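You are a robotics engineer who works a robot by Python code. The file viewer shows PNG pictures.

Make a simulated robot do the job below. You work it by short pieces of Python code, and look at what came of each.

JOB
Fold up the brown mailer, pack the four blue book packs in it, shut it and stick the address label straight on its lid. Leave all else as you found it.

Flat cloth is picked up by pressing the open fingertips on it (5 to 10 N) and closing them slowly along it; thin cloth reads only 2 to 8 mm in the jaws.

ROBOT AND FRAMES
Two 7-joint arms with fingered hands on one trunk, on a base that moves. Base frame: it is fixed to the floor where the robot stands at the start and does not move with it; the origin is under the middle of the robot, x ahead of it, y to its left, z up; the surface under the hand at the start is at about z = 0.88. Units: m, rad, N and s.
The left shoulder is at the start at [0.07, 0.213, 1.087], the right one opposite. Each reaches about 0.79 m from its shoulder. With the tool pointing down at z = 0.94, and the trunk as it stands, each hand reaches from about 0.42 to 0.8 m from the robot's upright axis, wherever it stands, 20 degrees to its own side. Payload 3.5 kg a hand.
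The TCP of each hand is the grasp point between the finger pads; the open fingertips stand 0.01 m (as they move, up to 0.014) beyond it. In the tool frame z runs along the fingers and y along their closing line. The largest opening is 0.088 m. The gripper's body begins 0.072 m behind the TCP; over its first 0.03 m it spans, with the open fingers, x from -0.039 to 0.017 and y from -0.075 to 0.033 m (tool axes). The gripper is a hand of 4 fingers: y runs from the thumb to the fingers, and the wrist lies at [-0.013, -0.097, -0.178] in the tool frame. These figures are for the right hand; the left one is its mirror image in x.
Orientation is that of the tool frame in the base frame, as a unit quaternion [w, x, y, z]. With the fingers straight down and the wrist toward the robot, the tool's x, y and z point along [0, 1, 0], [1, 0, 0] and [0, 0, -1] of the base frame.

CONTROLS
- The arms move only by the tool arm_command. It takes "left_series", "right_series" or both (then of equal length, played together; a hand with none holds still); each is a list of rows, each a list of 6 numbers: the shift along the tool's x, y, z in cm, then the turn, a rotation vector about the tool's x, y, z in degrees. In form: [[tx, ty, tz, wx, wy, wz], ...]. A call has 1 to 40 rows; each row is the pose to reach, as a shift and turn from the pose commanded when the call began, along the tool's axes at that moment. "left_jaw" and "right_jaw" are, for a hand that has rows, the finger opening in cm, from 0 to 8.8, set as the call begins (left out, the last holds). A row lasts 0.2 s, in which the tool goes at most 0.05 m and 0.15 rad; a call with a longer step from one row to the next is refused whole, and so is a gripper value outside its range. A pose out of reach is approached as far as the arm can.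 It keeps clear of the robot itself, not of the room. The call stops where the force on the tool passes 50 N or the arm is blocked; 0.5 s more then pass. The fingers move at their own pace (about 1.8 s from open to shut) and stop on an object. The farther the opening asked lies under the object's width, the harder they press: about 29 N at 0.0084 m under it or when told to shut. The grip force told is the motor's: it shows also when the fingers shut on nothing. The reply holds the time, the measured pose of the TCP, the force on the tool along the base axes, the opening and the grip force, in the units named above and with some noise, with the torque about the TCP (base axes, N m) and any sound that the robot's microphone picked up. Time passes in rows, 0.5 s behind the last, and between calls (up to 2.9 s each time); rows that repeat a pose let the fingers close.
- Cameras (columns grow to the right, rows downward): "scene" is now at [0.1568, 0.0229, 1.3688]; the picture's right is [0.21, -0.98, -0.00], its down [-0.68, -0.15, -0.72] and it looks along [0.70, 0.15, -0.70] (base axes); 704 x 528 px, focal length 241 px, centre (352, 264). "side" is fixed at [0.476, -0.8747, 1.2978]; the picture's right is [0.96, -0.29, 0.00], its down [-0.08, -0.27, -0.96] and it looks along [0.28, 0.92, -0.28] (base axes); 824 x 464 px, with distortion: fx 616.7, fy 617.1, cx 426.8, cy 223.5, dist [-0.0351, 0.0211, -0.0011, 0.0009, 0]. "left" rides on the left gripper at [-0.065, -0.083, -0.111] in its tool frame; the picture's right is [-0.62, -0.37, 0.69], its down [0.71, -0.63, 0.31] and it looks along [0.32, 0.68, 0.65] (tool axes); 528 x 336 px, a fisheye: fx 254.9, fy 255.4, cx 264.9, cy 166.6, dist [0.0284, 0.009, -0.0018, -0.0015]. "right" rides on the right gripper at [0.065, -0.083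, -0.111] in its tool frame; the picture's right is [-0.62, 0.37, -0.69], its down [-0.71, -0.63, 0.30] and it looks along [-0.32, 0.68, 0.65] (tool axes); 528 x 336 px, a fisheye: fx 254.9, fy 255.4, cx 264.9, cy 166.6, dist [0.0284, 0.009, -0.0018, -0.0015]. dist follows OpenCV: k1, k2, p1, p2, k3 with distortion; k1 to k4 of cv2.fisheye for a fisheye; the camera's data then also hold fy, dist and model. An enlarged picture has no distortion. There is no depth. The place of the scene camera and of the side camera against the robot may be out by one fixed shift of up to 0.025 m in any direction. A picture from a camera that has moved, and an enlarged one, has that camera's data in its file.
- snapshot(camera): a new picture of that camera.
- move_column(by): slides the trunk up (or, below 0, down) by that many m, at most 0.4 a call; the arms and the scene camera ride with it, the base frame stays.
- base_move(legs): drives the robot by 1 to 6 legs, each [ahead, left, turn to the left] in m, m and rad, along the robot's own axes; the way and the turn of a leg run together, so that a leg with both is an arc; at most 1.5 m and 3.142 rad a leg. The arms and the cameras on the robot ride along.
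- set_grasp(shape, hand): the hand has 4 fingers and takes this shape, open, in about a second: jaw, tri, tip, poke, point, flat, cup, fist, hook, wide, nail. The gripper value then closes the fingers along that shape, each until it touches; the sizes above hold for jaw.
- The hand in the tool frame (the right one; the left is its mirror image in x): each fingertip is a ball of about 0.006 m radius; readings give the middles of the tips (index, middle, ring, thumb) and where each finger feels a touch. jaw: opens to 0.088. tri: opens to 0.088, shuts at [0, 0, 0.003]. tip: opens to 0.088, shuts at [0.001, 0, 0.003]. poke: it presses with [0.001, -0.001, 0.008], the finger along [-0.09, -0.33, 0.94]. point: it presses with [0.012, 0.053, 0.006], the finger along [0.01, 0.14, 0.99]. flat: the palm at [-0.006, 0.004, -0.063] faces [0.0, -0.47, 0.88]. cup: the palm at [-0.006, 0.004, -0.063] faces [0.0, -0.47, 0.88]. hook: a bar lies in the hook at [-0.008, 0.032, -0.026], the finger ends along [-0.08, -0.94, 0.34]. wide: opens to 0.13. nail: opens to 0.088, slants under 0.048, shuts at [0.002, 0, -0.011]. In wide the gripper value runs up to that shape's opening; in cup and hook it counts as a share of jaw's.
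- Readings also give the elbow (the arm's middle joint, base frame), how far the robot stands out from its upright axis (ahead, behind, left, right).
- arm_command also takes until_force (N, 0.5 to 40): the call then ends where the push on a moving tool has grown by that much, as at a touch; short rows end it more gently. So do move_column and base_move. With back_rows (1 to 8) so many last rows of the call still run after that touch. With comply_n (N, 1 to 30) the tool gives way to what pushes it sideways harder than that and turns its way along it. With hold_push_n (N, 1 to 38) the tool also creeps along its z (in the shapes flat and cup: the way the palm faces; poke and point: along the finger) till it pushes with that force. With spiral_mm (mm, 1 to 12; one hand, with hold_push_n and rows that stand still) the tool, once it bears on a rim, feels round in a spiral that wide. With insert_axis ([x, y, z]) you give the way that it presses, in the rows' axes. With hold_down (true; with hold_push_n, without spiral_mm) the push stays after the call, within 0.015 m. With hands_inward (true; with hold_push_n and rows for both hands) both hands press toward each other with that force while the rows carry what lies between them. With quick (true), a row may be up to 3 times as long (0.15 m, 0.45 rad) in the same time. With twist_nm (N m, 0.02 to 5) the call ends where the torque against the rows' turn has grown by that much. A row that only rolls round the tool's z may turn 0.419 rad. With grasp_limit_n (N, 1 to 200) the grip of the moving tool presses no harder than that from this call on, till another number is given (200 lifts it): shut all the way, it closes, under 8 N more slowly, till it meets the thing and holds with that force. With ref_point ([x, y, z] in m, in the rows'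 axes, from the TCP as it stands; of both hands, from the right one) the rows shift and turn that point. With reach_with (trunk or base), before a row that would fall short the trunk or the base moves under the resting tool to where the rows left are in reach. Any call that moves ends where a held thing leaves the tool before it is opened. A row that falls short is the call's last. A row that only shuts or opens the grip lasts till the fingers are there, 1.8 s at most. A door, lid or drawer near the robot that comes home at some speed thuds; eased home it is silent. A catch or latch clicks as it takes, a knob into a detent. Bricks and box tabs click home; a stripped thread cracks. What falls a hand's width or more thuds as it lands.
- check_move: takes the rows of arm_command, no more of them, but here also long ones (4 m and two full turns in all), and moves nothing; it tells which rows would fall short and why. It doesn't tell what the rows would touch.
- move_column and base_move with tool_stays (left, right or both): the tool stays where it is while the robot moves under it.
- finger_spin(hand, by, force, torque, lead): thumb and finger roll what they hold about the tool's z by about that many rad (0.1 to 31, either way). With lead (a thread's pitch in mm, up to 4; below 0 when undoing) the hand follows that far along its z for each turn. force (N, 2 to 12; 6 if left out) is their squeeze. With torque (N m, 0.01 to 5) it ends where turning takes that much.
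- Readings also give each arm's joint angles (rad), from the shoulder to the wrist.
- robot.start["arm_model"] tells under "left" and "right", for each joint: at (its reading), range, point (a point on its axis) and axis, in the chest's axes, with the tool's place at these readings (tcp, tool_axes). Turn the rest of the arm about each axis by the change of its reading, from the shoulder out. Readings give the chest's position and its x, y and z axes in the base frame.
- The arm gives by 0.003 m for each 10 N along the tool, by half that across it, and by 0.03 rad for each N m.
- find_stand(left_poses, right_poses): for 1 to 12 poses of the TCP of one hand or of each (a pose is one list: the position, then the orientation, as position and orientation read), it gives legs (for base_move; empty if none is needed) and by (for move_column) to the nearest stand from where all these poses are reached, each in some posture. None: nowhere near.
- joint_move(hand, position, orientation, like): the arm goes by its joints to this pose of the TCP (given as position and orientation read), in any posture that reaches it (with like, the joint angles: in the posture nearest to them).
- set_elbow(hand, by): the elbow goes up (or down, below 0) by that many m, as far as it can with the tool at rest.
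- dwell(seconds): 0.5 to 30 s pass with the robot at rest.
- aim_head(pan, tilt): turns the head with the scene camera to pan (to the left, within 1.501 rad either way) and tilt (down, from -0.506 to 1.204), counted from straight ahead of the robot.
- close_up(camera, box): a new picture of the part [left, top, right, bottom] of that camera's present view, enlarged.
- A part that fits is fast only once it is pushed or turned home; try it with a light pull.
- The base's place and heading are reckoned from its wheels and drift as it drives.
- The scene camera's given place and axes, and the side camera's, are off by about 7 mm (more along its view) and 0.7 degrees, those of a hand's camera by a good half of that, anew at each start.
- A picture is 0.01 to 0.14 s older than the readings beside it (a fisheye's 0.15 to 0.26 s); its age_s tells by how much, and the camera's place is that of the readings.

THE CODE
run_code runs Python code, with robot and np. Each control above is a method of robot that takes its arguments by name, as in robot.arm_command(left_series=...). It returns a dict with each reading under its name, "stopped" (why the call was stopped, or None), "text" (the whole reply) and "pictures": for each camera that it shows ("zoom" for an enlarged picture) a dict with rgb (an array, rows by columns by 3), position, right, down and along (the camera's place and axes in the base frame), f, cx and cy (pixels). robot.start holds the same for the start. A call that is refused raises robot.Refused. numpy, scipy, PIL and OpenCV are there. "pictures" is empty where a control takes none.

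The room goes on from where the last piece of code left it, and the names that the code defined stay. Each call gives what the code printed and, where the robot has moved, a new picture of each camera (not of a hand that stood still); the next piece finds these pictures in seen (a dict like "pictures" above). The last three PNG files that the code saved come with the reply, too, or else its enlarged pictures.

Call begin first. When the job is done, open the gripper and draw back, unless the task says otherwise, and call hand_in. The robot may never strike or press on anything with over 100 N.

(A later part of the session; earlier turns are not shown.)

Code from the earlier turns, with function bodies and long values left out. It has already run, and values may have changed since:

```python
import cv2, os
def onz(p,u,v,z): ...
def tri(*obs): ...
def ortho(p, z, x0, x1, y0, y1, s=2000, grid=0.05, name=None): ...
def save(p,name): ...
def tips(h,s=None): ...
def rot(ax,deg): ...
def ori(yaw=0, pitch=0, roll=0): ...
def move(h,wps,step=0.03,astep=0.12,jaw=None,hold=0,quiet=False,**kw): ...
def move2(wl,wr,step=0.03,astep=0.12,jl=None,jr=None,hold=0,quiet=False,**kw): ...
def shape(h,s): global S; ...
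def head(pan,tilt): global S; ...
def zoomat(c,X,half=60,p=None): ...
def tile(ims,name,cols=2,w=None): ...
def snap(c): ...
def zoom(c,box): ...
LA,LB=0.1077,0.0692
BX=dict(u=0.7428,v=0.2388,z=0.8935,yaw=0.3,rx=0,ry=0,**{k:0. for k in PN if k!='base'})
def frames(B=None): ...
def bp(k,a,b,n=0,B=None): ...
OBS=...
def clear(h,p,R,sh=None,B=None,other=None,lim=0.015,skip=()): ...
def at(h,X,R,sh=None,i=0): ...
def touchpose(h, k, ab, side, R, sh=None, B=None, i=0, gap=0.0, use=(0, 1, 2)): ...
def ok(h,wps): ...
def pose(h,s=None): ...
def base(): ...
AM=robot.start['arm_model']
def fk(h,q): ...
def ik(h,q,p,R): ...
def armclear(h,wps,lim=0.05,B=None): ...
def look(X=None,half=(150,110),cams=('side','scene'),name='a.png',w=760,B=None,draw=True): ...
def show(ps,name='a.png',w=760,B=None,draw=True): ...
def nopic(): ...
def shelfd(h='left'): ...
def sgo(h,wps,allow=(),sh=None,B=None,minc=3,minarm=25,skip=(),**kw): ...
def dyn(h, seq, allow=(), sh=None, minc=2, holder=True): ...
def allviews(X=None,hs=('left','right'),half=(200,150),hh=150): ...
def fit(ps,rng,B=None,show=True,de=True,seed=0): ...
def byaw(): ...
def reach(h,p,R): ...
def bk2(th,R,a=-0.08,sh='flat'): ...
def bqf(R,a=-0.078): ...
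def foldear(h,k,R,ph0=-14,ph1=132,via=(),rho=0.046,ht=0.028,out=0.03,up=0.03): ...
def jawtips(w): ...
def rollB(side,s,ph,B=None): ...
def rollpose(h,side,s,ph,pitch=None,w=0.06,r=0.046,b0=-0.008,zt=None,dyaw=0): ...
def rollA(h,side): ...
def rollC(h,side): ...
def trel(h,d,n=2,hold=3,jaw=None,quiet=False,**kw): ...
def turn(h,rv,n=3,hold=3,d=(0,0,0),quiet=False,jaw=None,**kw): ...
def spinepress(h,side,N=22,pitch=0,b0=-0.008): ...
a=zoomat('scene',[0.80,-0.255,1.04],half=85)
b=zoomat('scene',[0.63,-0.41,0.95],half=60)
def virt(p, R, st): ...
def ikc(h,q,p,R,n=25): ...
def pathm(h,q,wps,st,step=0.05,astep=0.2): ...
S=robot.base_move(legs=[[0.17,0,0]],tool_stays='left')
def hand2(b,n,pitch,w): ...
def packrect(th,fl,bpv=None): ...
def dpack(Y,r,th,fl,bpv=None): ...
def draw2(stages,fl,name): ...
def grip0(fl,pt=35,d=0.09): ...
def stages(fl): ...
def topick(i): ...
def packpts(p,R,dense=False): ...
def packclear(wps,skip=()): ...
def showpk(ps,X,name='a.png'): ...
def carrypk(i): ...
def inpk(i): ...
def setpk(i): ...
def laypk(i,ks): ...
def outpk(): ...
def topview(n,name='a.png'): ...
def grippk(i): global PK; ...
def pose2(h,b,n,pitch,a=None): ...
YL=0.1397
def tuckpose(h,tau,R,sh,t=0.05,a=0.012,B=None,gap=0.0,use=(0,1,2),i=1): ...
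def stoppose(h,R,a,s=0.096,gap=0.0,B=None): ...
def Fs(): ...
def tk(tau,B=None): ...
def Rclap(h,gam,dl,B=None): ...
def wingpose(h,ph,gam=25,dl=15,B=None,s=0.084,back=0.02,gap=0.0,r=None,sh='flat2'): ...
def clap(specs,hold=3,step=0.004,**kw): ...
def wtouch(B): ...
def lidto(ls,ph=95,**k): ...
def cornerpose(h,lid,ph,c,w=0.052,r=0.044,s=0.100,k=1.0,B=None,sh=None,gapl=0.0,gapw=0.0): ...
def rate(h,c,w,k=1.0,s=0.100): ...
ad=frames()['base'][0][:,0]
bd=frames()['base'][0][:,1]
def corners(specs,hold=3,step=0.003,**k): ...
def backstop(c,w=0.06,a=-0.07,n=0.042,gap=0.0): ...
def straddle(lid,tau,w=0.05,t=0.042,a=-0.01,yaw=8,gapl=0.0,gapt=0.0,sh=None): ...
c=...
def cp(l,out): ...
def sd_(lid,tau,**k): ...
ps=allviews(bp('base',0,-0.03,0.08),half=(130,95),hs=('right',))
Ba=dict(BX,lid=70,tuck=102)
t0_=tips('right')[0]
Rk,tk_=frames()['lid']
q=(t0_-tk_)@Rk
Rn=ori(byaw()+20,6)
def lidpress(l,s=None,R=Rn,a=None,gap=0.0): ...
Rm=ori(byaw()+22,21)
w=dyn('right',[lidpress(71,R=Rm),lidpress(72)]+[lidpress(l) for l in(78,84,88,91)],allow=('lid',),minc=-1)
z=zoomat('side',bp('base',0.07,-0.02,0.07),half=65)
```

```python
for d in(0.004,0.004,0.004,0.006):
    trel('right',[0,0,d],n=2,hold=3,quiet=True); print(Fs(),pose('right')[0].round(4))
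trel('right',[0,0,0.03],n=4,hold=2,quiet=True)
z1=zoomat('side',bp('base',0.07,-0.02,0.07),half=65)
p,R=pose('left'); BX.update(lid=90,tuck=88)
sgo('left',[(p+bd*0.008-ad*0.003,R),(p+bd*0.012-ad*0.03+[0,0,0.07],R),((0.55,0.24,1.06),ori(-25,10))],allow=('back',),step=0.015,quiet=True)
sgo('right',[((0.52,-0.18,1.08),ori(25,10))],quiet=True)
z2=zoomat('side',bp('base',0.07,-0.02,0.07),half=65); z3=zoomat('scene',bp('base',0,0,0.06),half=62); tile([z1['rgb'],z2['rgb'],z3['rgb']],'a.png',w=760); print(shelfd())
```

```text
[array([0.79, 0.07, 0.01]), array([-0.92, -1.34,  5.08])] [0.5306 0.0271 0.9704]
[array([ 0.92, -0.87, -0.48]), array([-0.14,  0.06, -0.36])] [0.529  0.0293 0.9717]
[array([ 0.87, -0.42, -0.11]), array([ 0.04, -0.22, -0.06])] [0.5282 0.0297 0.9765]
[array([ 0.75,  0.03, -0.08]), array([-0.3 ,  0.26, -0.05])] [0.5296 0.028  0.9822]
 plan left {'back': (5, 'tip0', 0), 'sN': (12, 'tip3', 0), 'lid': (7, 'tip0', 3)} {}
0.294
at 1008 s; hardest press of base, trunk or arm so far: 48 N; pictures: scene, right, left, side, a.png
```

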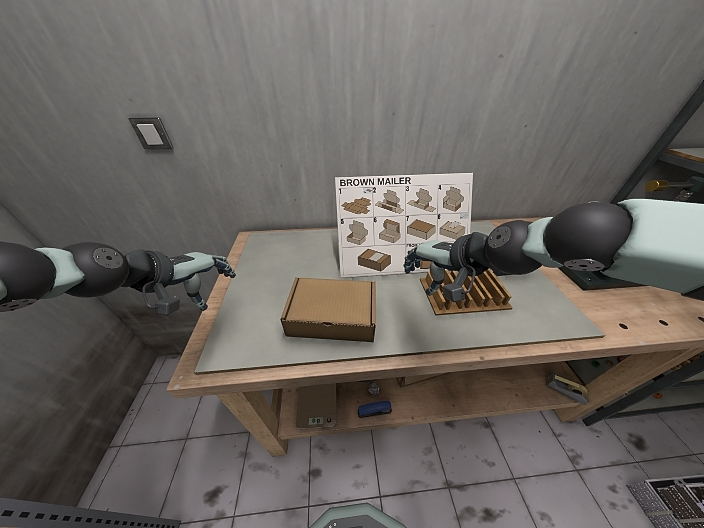

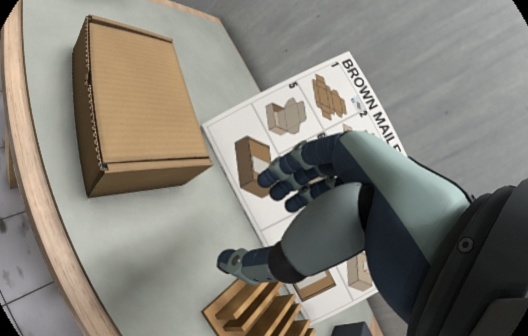

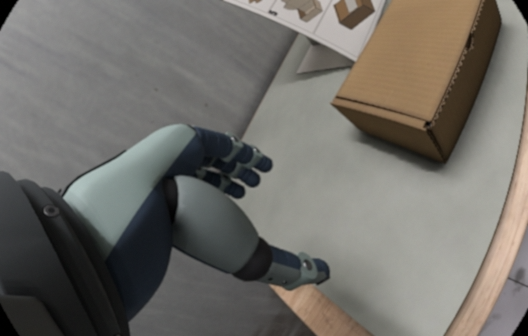

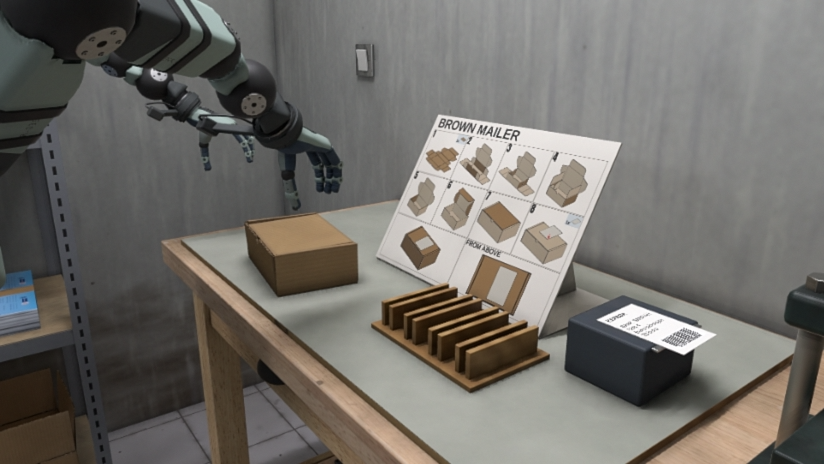

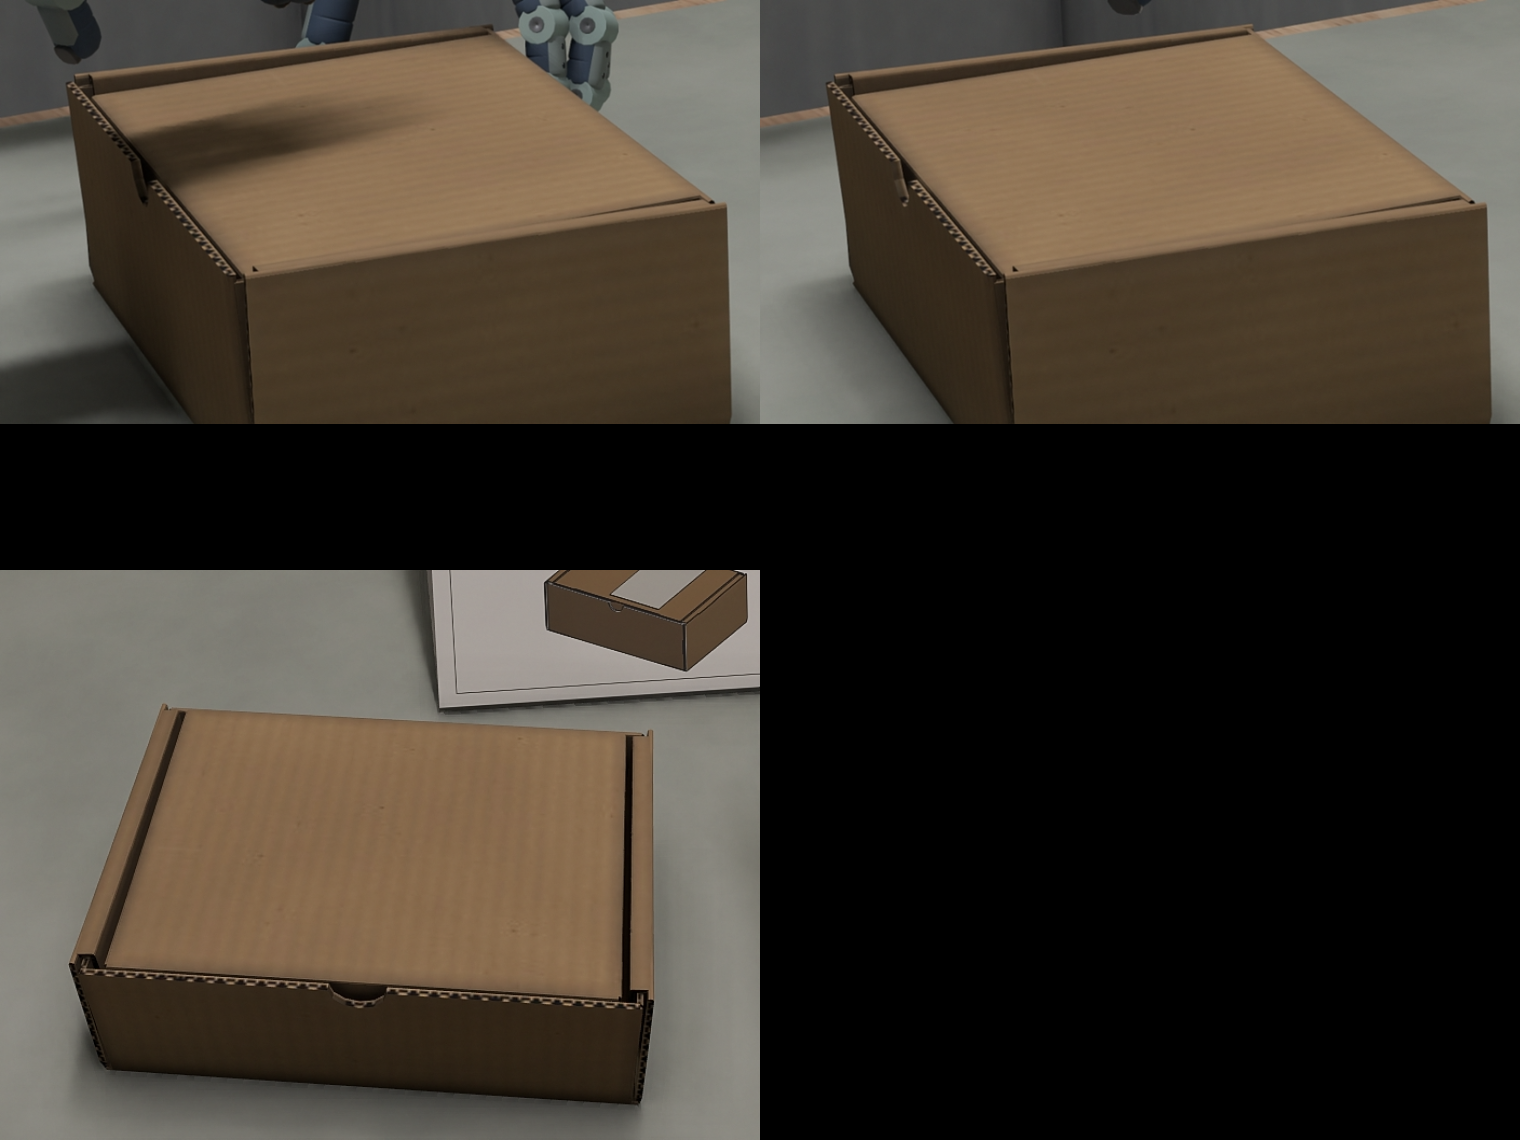

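```python
Z0=z2
sgo('right',[((0.42,-0.22,1.02),ori(15,25))],quiet=True)
head(-0.55,0.5)
a=zoomat('scene',[0.78,-0.36,0.95],half=36); b=zoomat('scene',[0.705,-0.635,0.97],half=30); c=zoomat('side',[0.705,-0.625,0.96],half=90); d=zoomat('side',[0.78,-0.36,0.95],half=60)
save(b,'b.png'); save(c,'c.png'); tile([a['rgb'],d['rgb']],'a.png',w=760)
```

```text
CHECK right right hand would fall short: row 1 (row 1: joint 4 at its end (1 is at the shoulder); short by 0.044 m and 0.105 rad; the last pose is in reach with the trunk moved by -0.15 m; with reach_with the robot looks for a place from which the rows are in reach)
right fingertips at the last pose, as now bent (base frame): [[0.493, -0.041, 1.031], [0.501, -0.052, 1.031], [0.508, -0.065, 1.034], [0.449, -0.079, 1.005]]
Traceback (most recent call last):
  File "code164", line 2, in <module>
    sgo('right',[((0.42,-0.22,1.02),ori(15,25))],quiet=True)
    ~~~^^^^^^^^^^^^^^^^^^^^^^^^^^^^^^^^^^^^^^^^^^^^^^^^^^^^^
  File "code31", line 13, in sgo
    def sgo(h,wps,allow=(),sh=None,B=None,minc=3,minarm=25,skip=(),**kw): return move(h,safe(h,wps,allow,sh,B,minc,minarm,skip),**kw)
                                                                                        ~~~~^^^^^^^^^^^^^^^^^^^^^^^^^^^^^^^^^^^
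  File "code31", line 11, in safe
    if not g or bad or bada: raise RuntimeError('unsafe %s %s %s'%(g,bad,bada))
                             ^^^^^^^^^^^^^^^^^^^^^^^^^^^^^^^^^^^^^^^^^^^^^^^^^^
RuntimeError: unsafe False {} {}
at 1008 s; hardest press of base, trunk or arm so far: 48 N; pictures: scene, side
```

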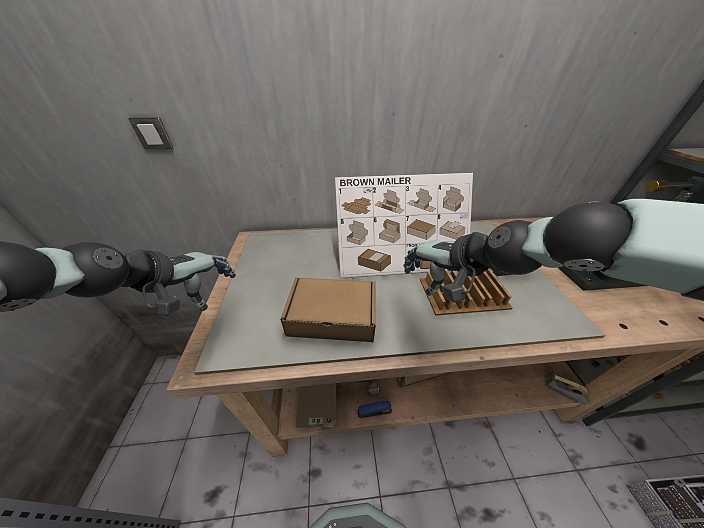

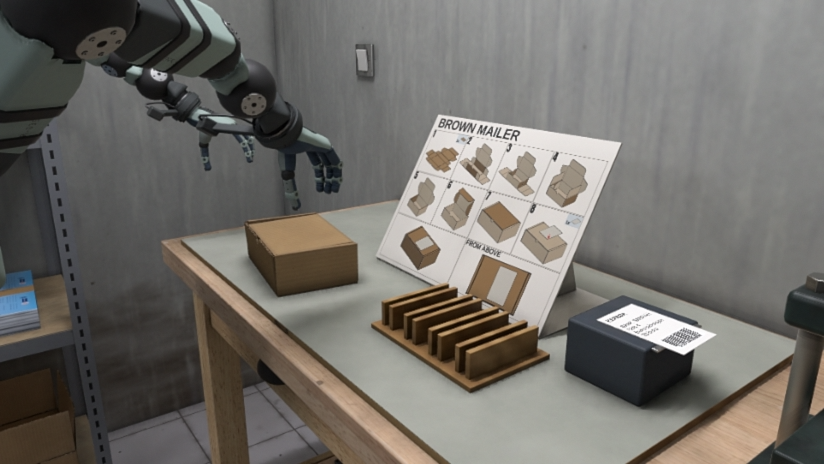

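```python
sgo('right',[((0.47,-0.38,1.02),ori(15,20))],quiet=True)
head(-0.55,0.5)
a=zoomat('scene',[0.78,-0.36,0.95],half=36); b=zoomat('scene',[0.705,-0.635,0.97],half=30); c=zoomat('side',[0.705,-0.625,0.96],half=90); d=zoomat('side',[0.78,-0.36,0.95],half=60)
save(b,'b.png'); save(c,'c.png'); tile([a['rgb'],d['rgb']],'a.png',w=760)
```

```text
at 1012 s; hardest press of base, trunk or arm so far: 48 N; pictures: scene, right, side, b.png, c.png, a.png
```

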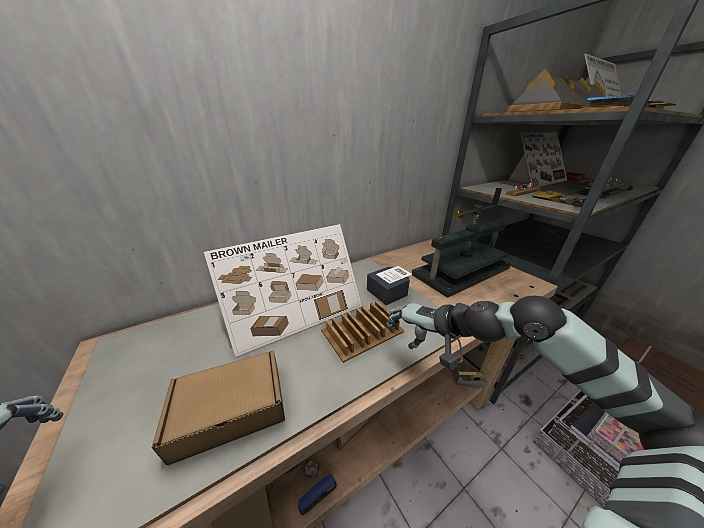

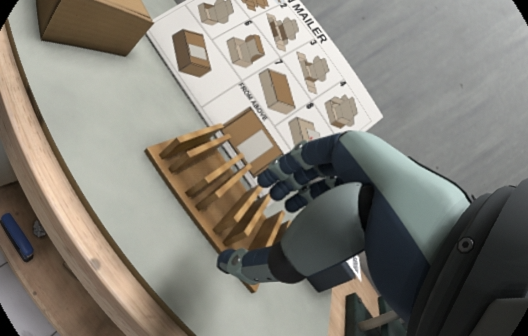

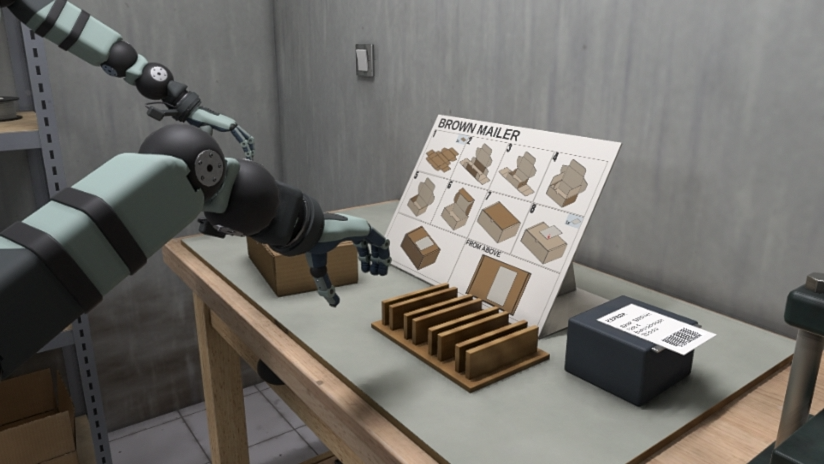

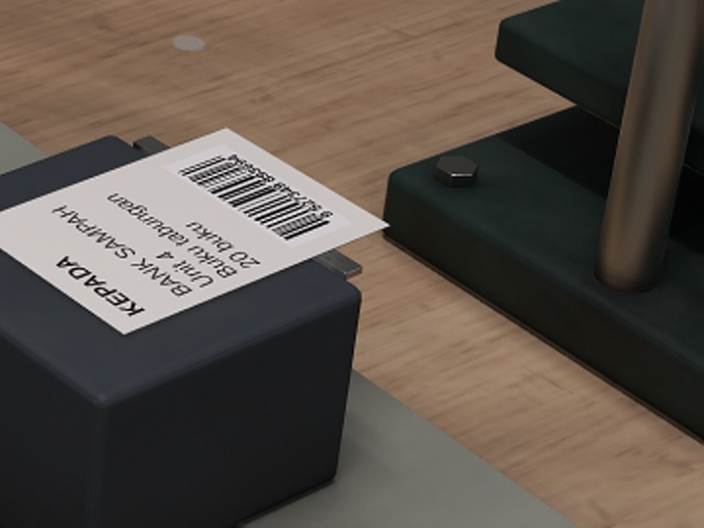

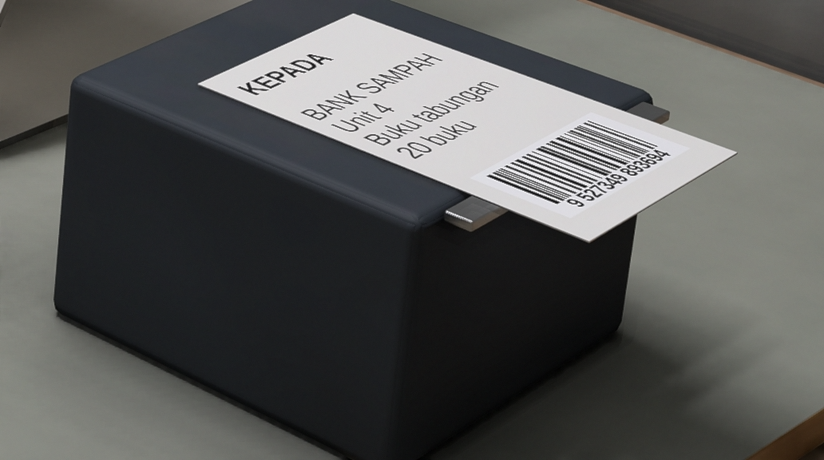

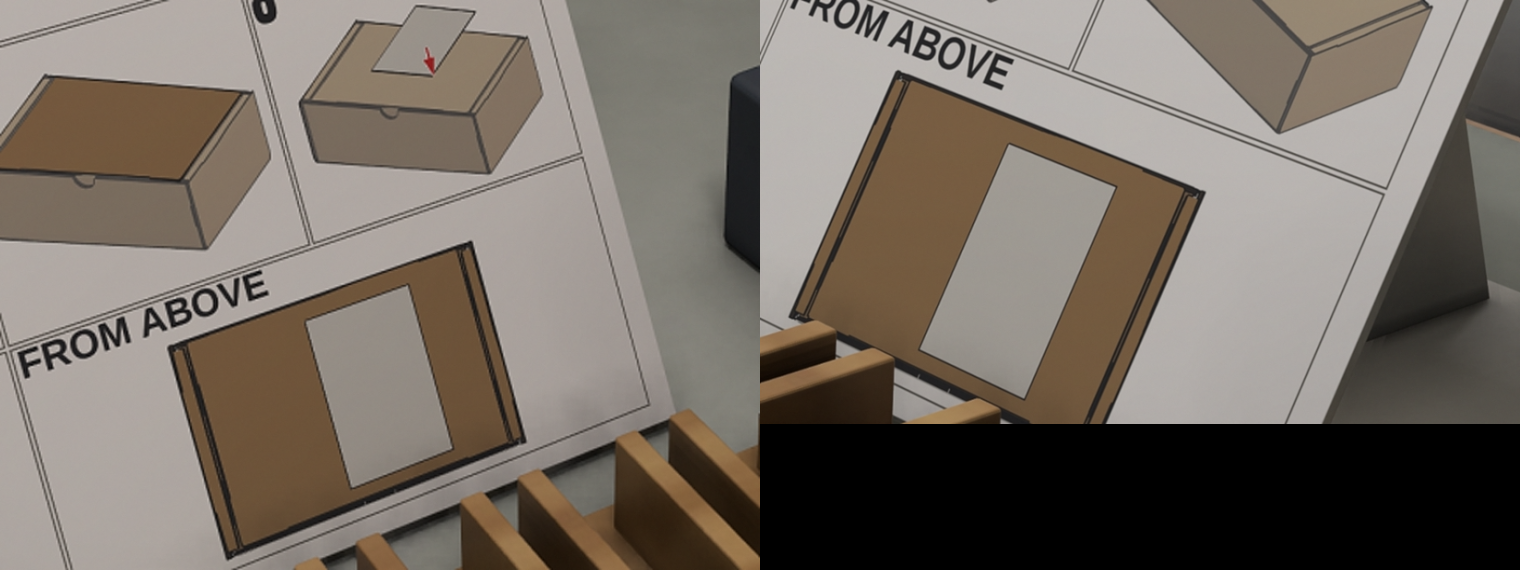

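```python
src=np.float32([(169,347),(472,241),(526,441),(227,559)]); dst=np.float32([(-0.1095,0.0707),(0.1095,0.0707),(0.1095,-0.0707),(-0.1095,-0.0707)])
Hm=cv2.getPerspectiveTransform(src,dst); L=cv2.perspectiveTransform(np.float32([[(305,321),(409,285),(454,449),(351,489)]]),Hm)[0]; print(L.round(4),L.mean(0))
LC={}
for k,(x,y) in {'near-in':((126,334),(198,83)),'near-out':((390,226),(589,242)),'far-out':((227,128),(738,152)),'bar near':((362,266),(472,221)),'bar far':((153,137),(669,110))}.items():
    LC[k]=tri((b,*x),(c,*y)); print(k,LC[k])
print(onz(c,353,13,LC['near-in'][0][2]))
print([tri((b,*x),(c,*y))[0].round(4) for x,y in[((103,405),(75,86)),((360,290),(420,228)),((118,137),(650,95))]])
nopic()
```

```text
[[-0.0183  0.0573]
 [ 0.0577  0.0567]
 [ 0.0581 -0.0578]
 [-0.0181 -0.0577]] [ 0.0199 -0.0004]
near-in (array([ 0.7156, -0.5492,  0.9684]), [0.0006770255884058947, 0.0006770255884058838])
near-out (array([ 0.7211, -0.6626,  0.9678]), [0.0006101781182358208, 0.000610178118236215])
far-out (array([ 0.797 , -0.6594,  0.968 ]), [0.0006845239641697776, 0.0006845239641692984])
bar near (array([ 0.7085, -0.6387,  0.9672]), [0.0005821238750438214, 0.0005821238750436165])
bar far (array([ 0.8066, -0.6348,  0.9674]), [0.0009964545052502938, 0.000996454505250057])
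[ 0.7925 -0.5454  0.9684]
[array([ 0.6947, -0.524 ,  0.9639]), array([ 0.6999, -0.6304,  0.965 ]), array([ 0.8137, -0.6255,  0.9664])]
at 1012 s; hardest press of base, trunk or arm so far: 48 N; pictures: n.png
```

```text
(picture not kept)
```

```python
head(-1.0,0.8)
p=snap('scene'); z=zoom('scene',[200,40,660,385]); save(z,'a.png')
o=ortho(p,0.0,-0.5,0.9,-1.7,0.0,s=500,grid=0.1,name='b.png')
print(S['stands out'], base())
for n_,x in {'press base near-left top':(388,172),'press base bottom':(384,236),'platen':(500,22),'post':(630,285)}.items(): print(n_,[onz(b,*x,zz).round(3) for zz in(0.88,0.905,0.96)])
```

```text
[0.599, 0.265, 0.39, 0.572] (array([ 0.0113, -0.0082]), np.float64(0.6865232519434693))
press base near-left top [array([ 0.85 , -0.799,  0.88 ]), array([ 0.82 , -0.767,  0.905]), array([ 0.755, -0.696,  0.96 ])]
press base bottom [array([ 0.816, -0.764,  0.88 ]), array([ 0.787, -0.734,  0.905]), array([ 0.725, -0.666,  0.96 ])]
platen [array([ 0.92 , -0.931,  0.88 ]), array([ 0.887, -0.893,  0.905]), array([ 0.815, -0.809,  0.96 ])]
post [array([ 0.743, -0.819,  0.88 ]), array([ 0.718, -0.785,  0.905]), array([ 0.663, -0.712,  0.96 ])]
at 1013 s; hardest press of base, trunk or arm so far: 48 N; pictures: scene, side, a.png, b.png
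```

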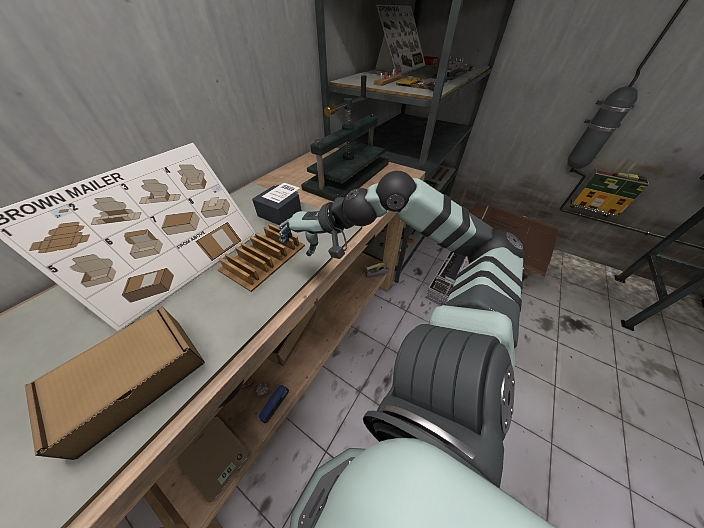

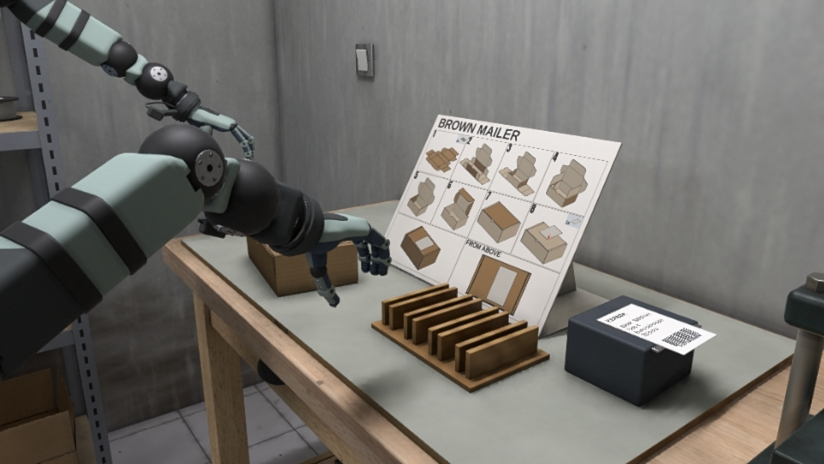

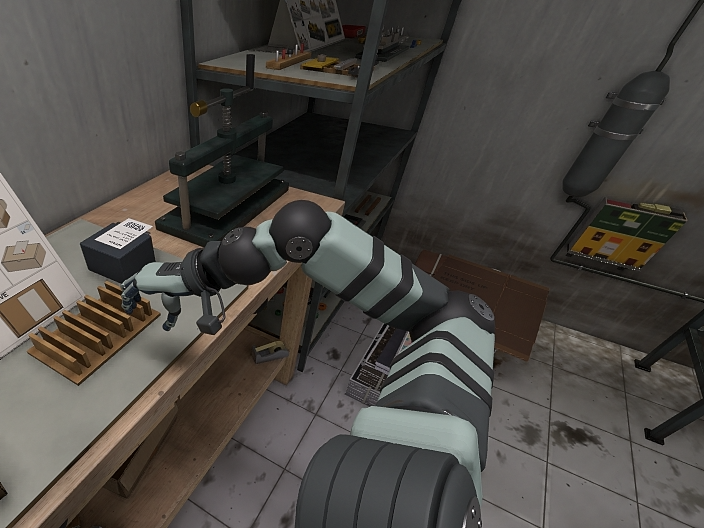

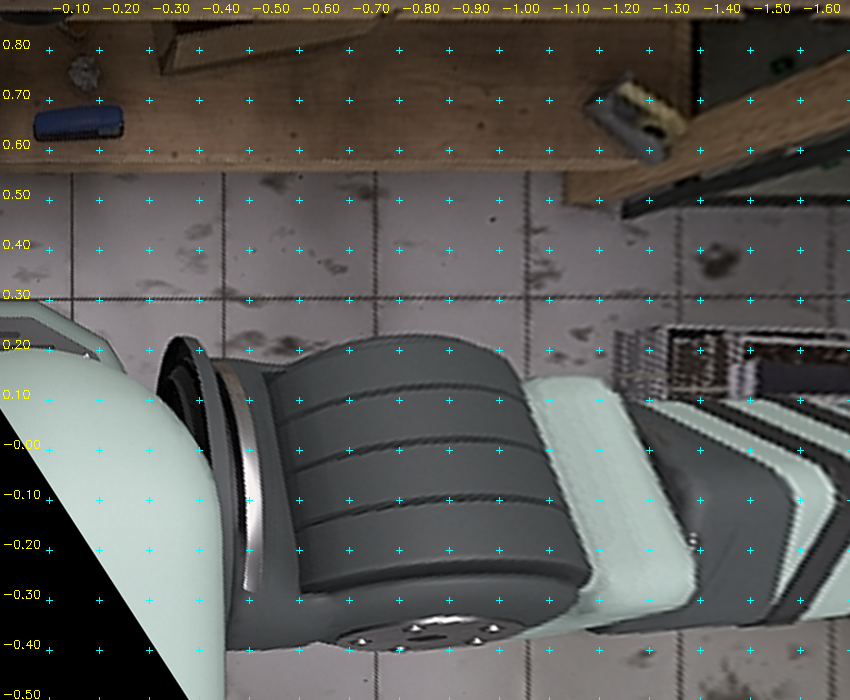

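```python
sd0=snap('side')
for n_,x,y in[('post bottom',(186,226),(801,447)),('post top',(181,178),(809,335)),('bar corner',(170,158),(788,292))]: print(n_,tri((z,*x),(sd0,*y)))
print([onz(z,*x,0.905).round(3) for x in((155,219),(208,243),(289,186))], [onz(z,198,108,zz).round(3) for zz in(1.1,1.15,1.2)])
LZ=0.968; LCEN=np.array([0.7566,-0.6041,LZ]); RL0=rot('z',2.5); GP=np.array([-0.023,-0.046,0])
def Rup(yaw): # palm up: z horizontal along yaw, y down
    z_=rot('z',yaw)@[1,0,0]; y=np.array([0,0,-1.]); return np.c_[np.cross(y,z_),y,z_]
RH=RL0.T@Rup(9)   # hand axes in the label frame
def handon(c,RL): R=RL@RH; return c+RL@GP-R@[0,0,0.003],R
def onlid(al,B=None,up=0.0):
    Rb_,tb=frames(B)['base']; far=tb+Rb_@[0.020,0.057,0.0725+up]; RL=Rb_@rot('u',-al); return far-RL@[0,0.057,0],RL
qs=np.array([1.9,1.08,0.9,1.84,-0.25,0,1.6])
for st in[(0.05,-0.45,0,0),(0.1,-0.4,0,0),(0.1,-0.5,0,0),(0.1,-0.45,0,-0.08)]:
    m,q=ikc('right',qs,*virt(*handon(LCEN,RL0),st)); print(st,round(float(m),2),q.round(2))
for st in[(0.01,0,0,0),(0.0,0.04,0,0),(-0.05,0.04,0,0),(0.0,0.04,0,-0.08)]:
    print(st,[(yw,round(float(ikc('right',qs,*virt(*handon(*onlid(33,dict(BX,yaw=yw,u=0.59,v=-0.03))),st))[0]),2)) for yw in(-30,-15,0,15)])
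nopic()
```

```text
post bottom (array([ 0.7294, -0.7879,  0.9139]), [0.005643013973598721, 0.005643013973598876])
post top (array([ 0.7208, -0.7793,  1.04  ]), [0.0005933391148738913, 0.0005933391148738813])
bar corner (array([ 0.7247, -0.7555,  1.0828]), [0.009790723666201479, 0.009790723666201286])
[array([ 0.827, -0.776,  0.905]), array([ 0.632, -0.756,  0.905]), array([ 0.613, -1.174,  0.905])] [array([ 0.894, -1.086,  1.1  ]), array([ 0.771, -0.927,  1.15 ]), array([ 0.648, -0.767,  1.2  ])]
(0.05, -0.45, 0, 0) 0.75 [1.86 0.68 0.99 1.63 0.48 0.44 2.25]
(0.1, -0.4, 0, 0) 0.66 [1.98 0.89 0.86 1.86 0.42 0.47 2.18]
(0.1, -0.5, 0, 0) 0.63 [1.78 0.68 1.18 1.84 0.69 0.65 2.37]
(0.1, -0.45, 0, -0.08) 0.59 [2.08 0.79 1.06 1.89 0.74 0.43 2.41]
(0.01, 0, 0, 0) [(-30, -7.16), (-15, -7.07), (0, -4.7), (15, -8.18)]
(0.0, 0.04, 0, 0) [(-30, -6.8), (-15, -4.26), (0, -2.64), (15, -0.78)]
(-0.05, 0.04, 0, 0) [(-30, -7.02), (-15, -4.62), (0, -9.01), (15, 0.47)]
(0.0, 0.04, 0, -0.08) [(-30, -6.98), (-15, -4.32), (0, -4.24), (15, 0.47)]
at 1013 s; hardest press of base, trunk or arm so far: 48 N; pictures: n.png
```

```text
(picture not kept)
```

```python
OBS['press']=([0.61,-1.2,0.88],[0.83,-0.755,0.91]); OBS['post']=([0.70,-1.2,0.88],[0.75,-0.755,1.10]); OBS['knob']=([0.60,-1.1,1.10],[0.85,-0.78,1.26])
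OBS['disp']=([0.695,-0.631,0.89],[0.815,-0.52,0.9665])
rng=np.random.default_rng(0)
def bestq(h,p,R,q0,n=8):
    lo,hi=np.array(AM[h]['range']).T; best=(-99,None)
    for i in range(n):
        q=np.clip(q0+(rng.normal(size=7)*0.5 if i else 0),lo+.05,hi-.05); q=ik(h,ik(h,q,p,R),p,R); m,q=ikc(h,q,p,R,n=12)
        if m>best[0]: best=(m,q)
    return best
qs=np.array([1.86,0.68,0.99,1.63,0.48,0.44,1.8])
for st,bu,bv in[((0.0,0.03,0,0),0.59,-0.03),((0.0,0.03,0,0),0.62,-0.10),((0.0,0.03,0,-0.08),0.62,-0.10)]:
    for yw in(-30,-15,0,15):
        m,q=bestq('right',*virt(*handon(*onlid(33,dict(BX,yaw=yw,u=bu,v=bv))),st),qs,5); print(st,bu,bv,yw,round(float(m),2),q.round(2))
nopic()
```

```text
(0.0, 0.03, 0, 0) 0.59 -0.03 -30 -1.05 [ 1.31 -0.38  1.6   0.33 -1.46  1.97 -0.45]
(0.0, 0.03, 0, 0) 0.59 -0.03 -15 -0.29 [ 2.1  -0.16  0.96  1.53  1.47  0.23  3.  ]
(0.0, 0.03, 0, 0) 0.59 -0.03 0 0.14 [ 1.09  0.4   1.86  1.93 -0.56  1.87  0.18]
(0.0, 0.03, 0, 0) 0.59 -0.03 15 0.42 [2.16 0.25 0.93 1.97 1.04 0.63 2.57]
(0.0, 0.03, 0, 0) 0.62 -0.1 -30 -0.27 [ 2.06 -0.2   0.79  1.29  1.47  0.06  3.  ]
(0.0, 0.03, 0, 0) 0.62 -0.1 -15 0.0 [2.07 0.06 0.94 1.66 1.46 0.4  3.  ]
(0.0, 0.03, 0, 0) 0.62 -0.1 0 0.25 [2.16 0.22 0.84 1.86 1.15 0.54 2.75]
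(0.0, 0.03, 0, 0) 0.62 -0.1 15 0.57 [2.23 0.42 0.73 1.94 0.74 0.6  2.28]
(0.0, 0.03, 0, -0.08) 0.62 -0.1 -30 -0.03 [ 2.28 -0.19  0.79  1.4   1.47 -0.07  3.  ]
(0.0, 0.03, 0, -0.08) 0.62 -0.1 -15 0.06 [2.36 0.   0.82 1.69 1.3  0.14 2.94]
(0.0, 0.03, 0, -0.08) 0.62 -0.1 0 0.31 [2.41 0.21 0.8  1.86 1.09 0.32 2.69]
(0.0, 0.03, 0, -0.08) 0.62 -0.1 15 0.54 [2.33 0.51 0.92 1.92 0.93 0.44 2.22]
at 1013 s; hardest press of base, trunk or arm so far: 48 N; pictures: n.png
```

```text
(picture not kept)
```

```python
head(-0.1,0.75)
BX.update(lid=92.5,tuck=88,back=89)
shape('left','point'); shape('right','point')
RP={'right':ori(35,-8),'left':ori(-35,-8)}
def spinpose(h,B,gap=0.0):
    sg=1 if h=='right' else -1; X=bp('base',sg*0.083,-sg*(LB+0.002+0.0062+gap),0.0625,B); return at(h,X,RP[h]),RP[h]
ps=look(bp('base',0,0,0.04),half=(130,95),draw=False); fit(ps,{'u':0.005,'v':0.005,'yaw':3})
for h in('right','left'):
    p,R=spinpose(h,BX,0.008); p0,R0=pose(h)
    sgo(h,[(p0+[0,0,0.04],R0),(p+[0,0,0.05],R),(p,R)],step=0.025,quiet=True)
print(shelfd())
def spinB(B0,yw,u,v,n): return [dict(B0,yaw=B0['yaw']+(yw-B0['yaw'])*s,u=B0['u']+(u-B0['u'])*s,v=B0['v']+(v-B0['v'])*s) for s in np.linspace(0,1,n+1)]
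Bs=spinB(BX,22,0.585,-0.02,12)
for B in Bs[::2]:
    pl,Rl=spinpose('left',B); pr,Rr=spinpose('right',B)
    print(round(B['yaw']),[x for x in clear('right',pr,Rr,None,B,('left',pl,Rl,None),0.008) if x[2] not in('tip0','f0')][:3],[x for x in clear('left',pl,Rl,None,B,None,0.008) if x[2] not in('tip0','f0')][:3])
print(ok('left',[spinpose('left',B) for B in Bs]),ok('right',[spinpose('right',B) for B in Bs]),armclear('right',[spinpose('right',B) for B in Bs])[0])
ps=look(bp('base',0,0,0.04),half=(130,95))
```

```text
{'u': 0.5842, 'v': 0.0049, 'yaw': -99.4} [855. 855.]
 plan right {'front': (6, 'f0', 37)} {}
 plan left {'back': (7, 'tip0', 25), 'lid': (8, 'tip0', 25), 'wN': (10, 'tip3', 26), 'iN': (11, 'tip3', 26), 'pN': (11, 'tip3', 26)} {}
0.404
-99 [] []
-79 [] [(8, 'pN', 'tip3')]
-59 [] [(7, 'pN', 'tip3')]
-39 [] []
-18 [] []
2 [] []
22 [] []
True True {}
at 1025 s; hardest press of base, trunk or arm so far: 48 N; pictures: scene, right, left, side, a.png
```

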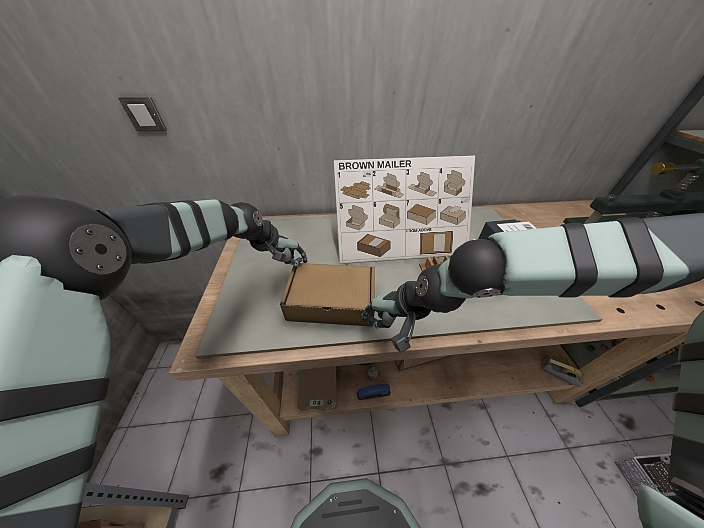

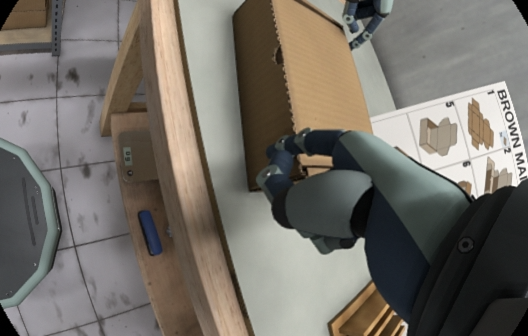

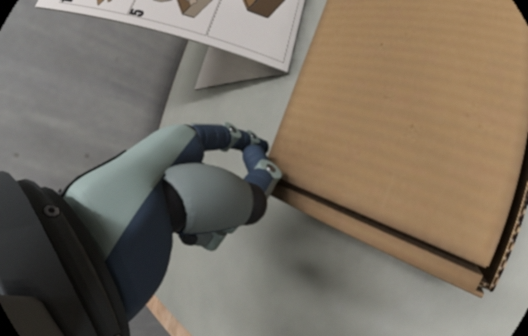

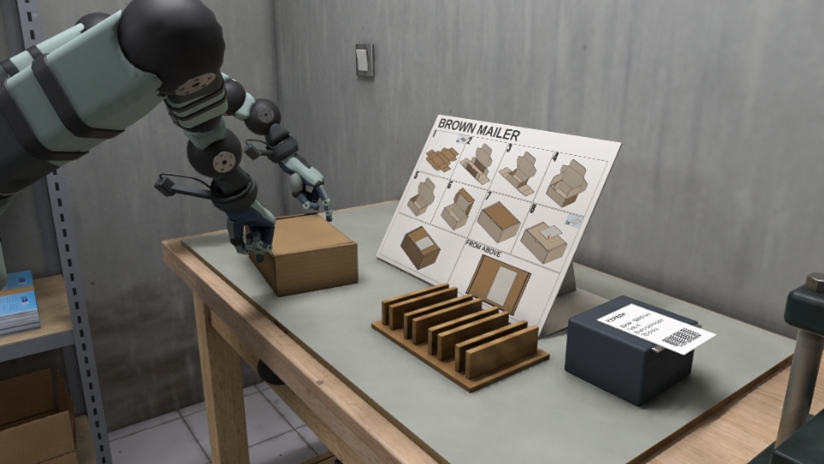

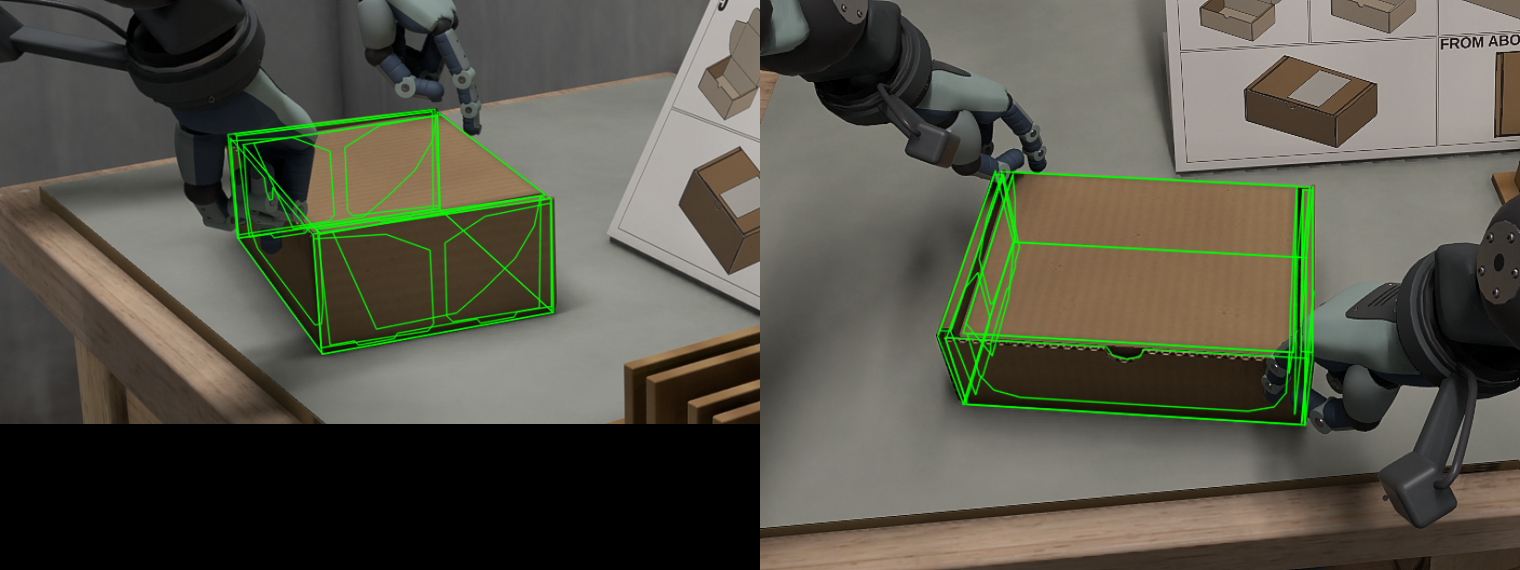

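```python
def spin(yw,u,v):
    Bs=spinB(BX,yw,u,v,max(2,int(abs(yw-BX['yaw'])/6)))
    move2([spinpose('left',B,-0.001) for B in Bs],[spinpose('right',B,-0.001) for B in Bs],step=0.006,hold=3,quiet=True); print(Fs())
    BX.update(Bs[-1]); ps=look(bp('base',0,0,0.04),half=(130,95),draw=False); fit(ps,{'u':0.02,'v':0.02,'yaw':10}); show(ps)
spin(-50,0.584,-0.005)
```

```text
[array([1.19, 0.48, 0.19]), array([-1.12, -0.9 ,  0.28])]
{'u': 0.5852, 'v': -0.0029, 'yaw': -47.0} [1071. 1072.]
at 1032 s; hardest press of base, trunk or arm so far: 48 N; pictures: scene, right, left, side, a.png
```

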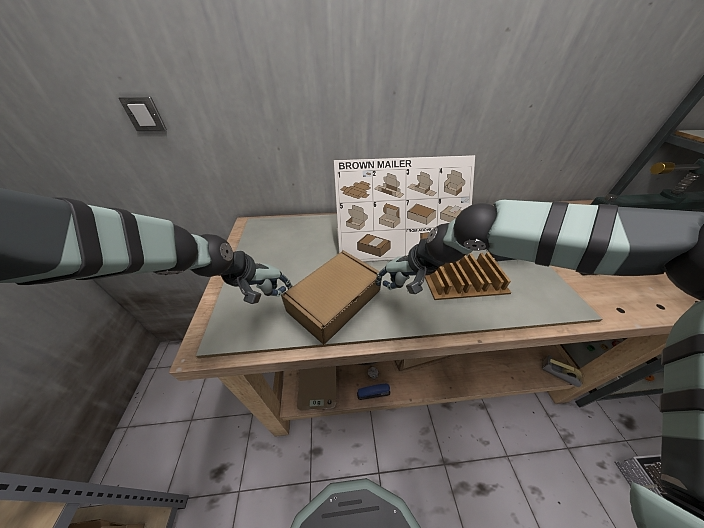

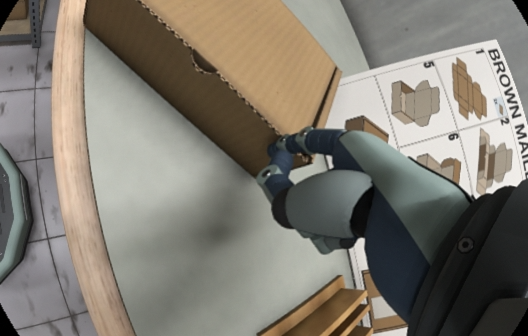

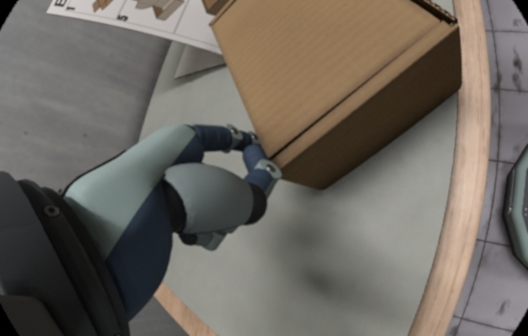

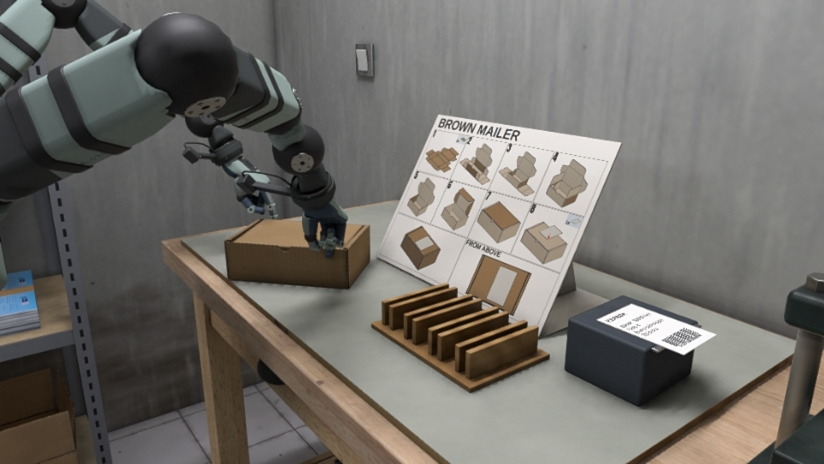

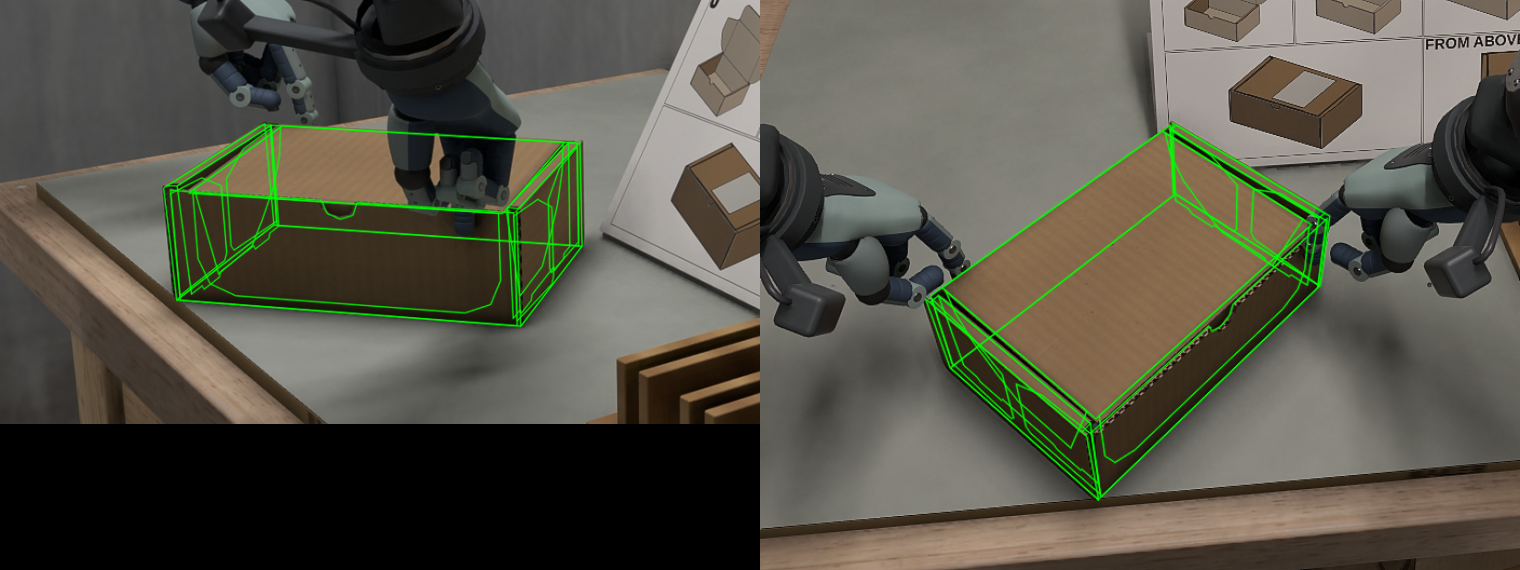

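```python
spin(-12,0.586,-0.015); spin(19,0.588,-0.025)
move2([spinpose('left',BX,0.008)],[spinpose('right',BX,0.008)],step=0.005,quiet=True)
pl,Rl=pose('left'); pr,Rr=pose('right')
sgo('left',[(pl+[0,0,0.05],Rl),((0.50,0.18,1.08),ori(-25,5))],allow=('back','lid'),quiet=True)
sgo('right',[(pr+[0,0,0.05],Rr),((0.55,-0.24,1.08),ori(20,5))],allow=('front','lid','tuck'),quiet=True)
ps=look(bp('base',0,0,0.04),half=(130,95),draw=False); fit(ps,{'u':0.005,'v':0.005,'yaw':3}); show(ps); print(shelfd())
```

```text
[array([0.01, 1.64, 0.31]), array([-0.42, -1.03, -0.45])]
{'u': 0.5843, 'v': -0.0148, 'yaw': -10.7} [990. 986.]
[array([-0.2 ,  1.52,  1.  ]), array([ 0.12, -1.3 ,  0.01])]
{'u': 0.5897, 'v': -0.0242, 'yaw': 21.5} [1060. 1065.]
 plan left {'back': (7, 'tip0', 0), 'lid': (9, 'tip0', 0)} {}
 plan right {'front': (6, 'tip0', 0)} {}
{'u': 0.5898, 'v': -0.0241, 'yaw': 21.5} [1220. 1221.]
0.34
at 1045 s; hardest press of base, trunk or arm so far: 48 N; pictures: scene, right, left, side, a.png
```

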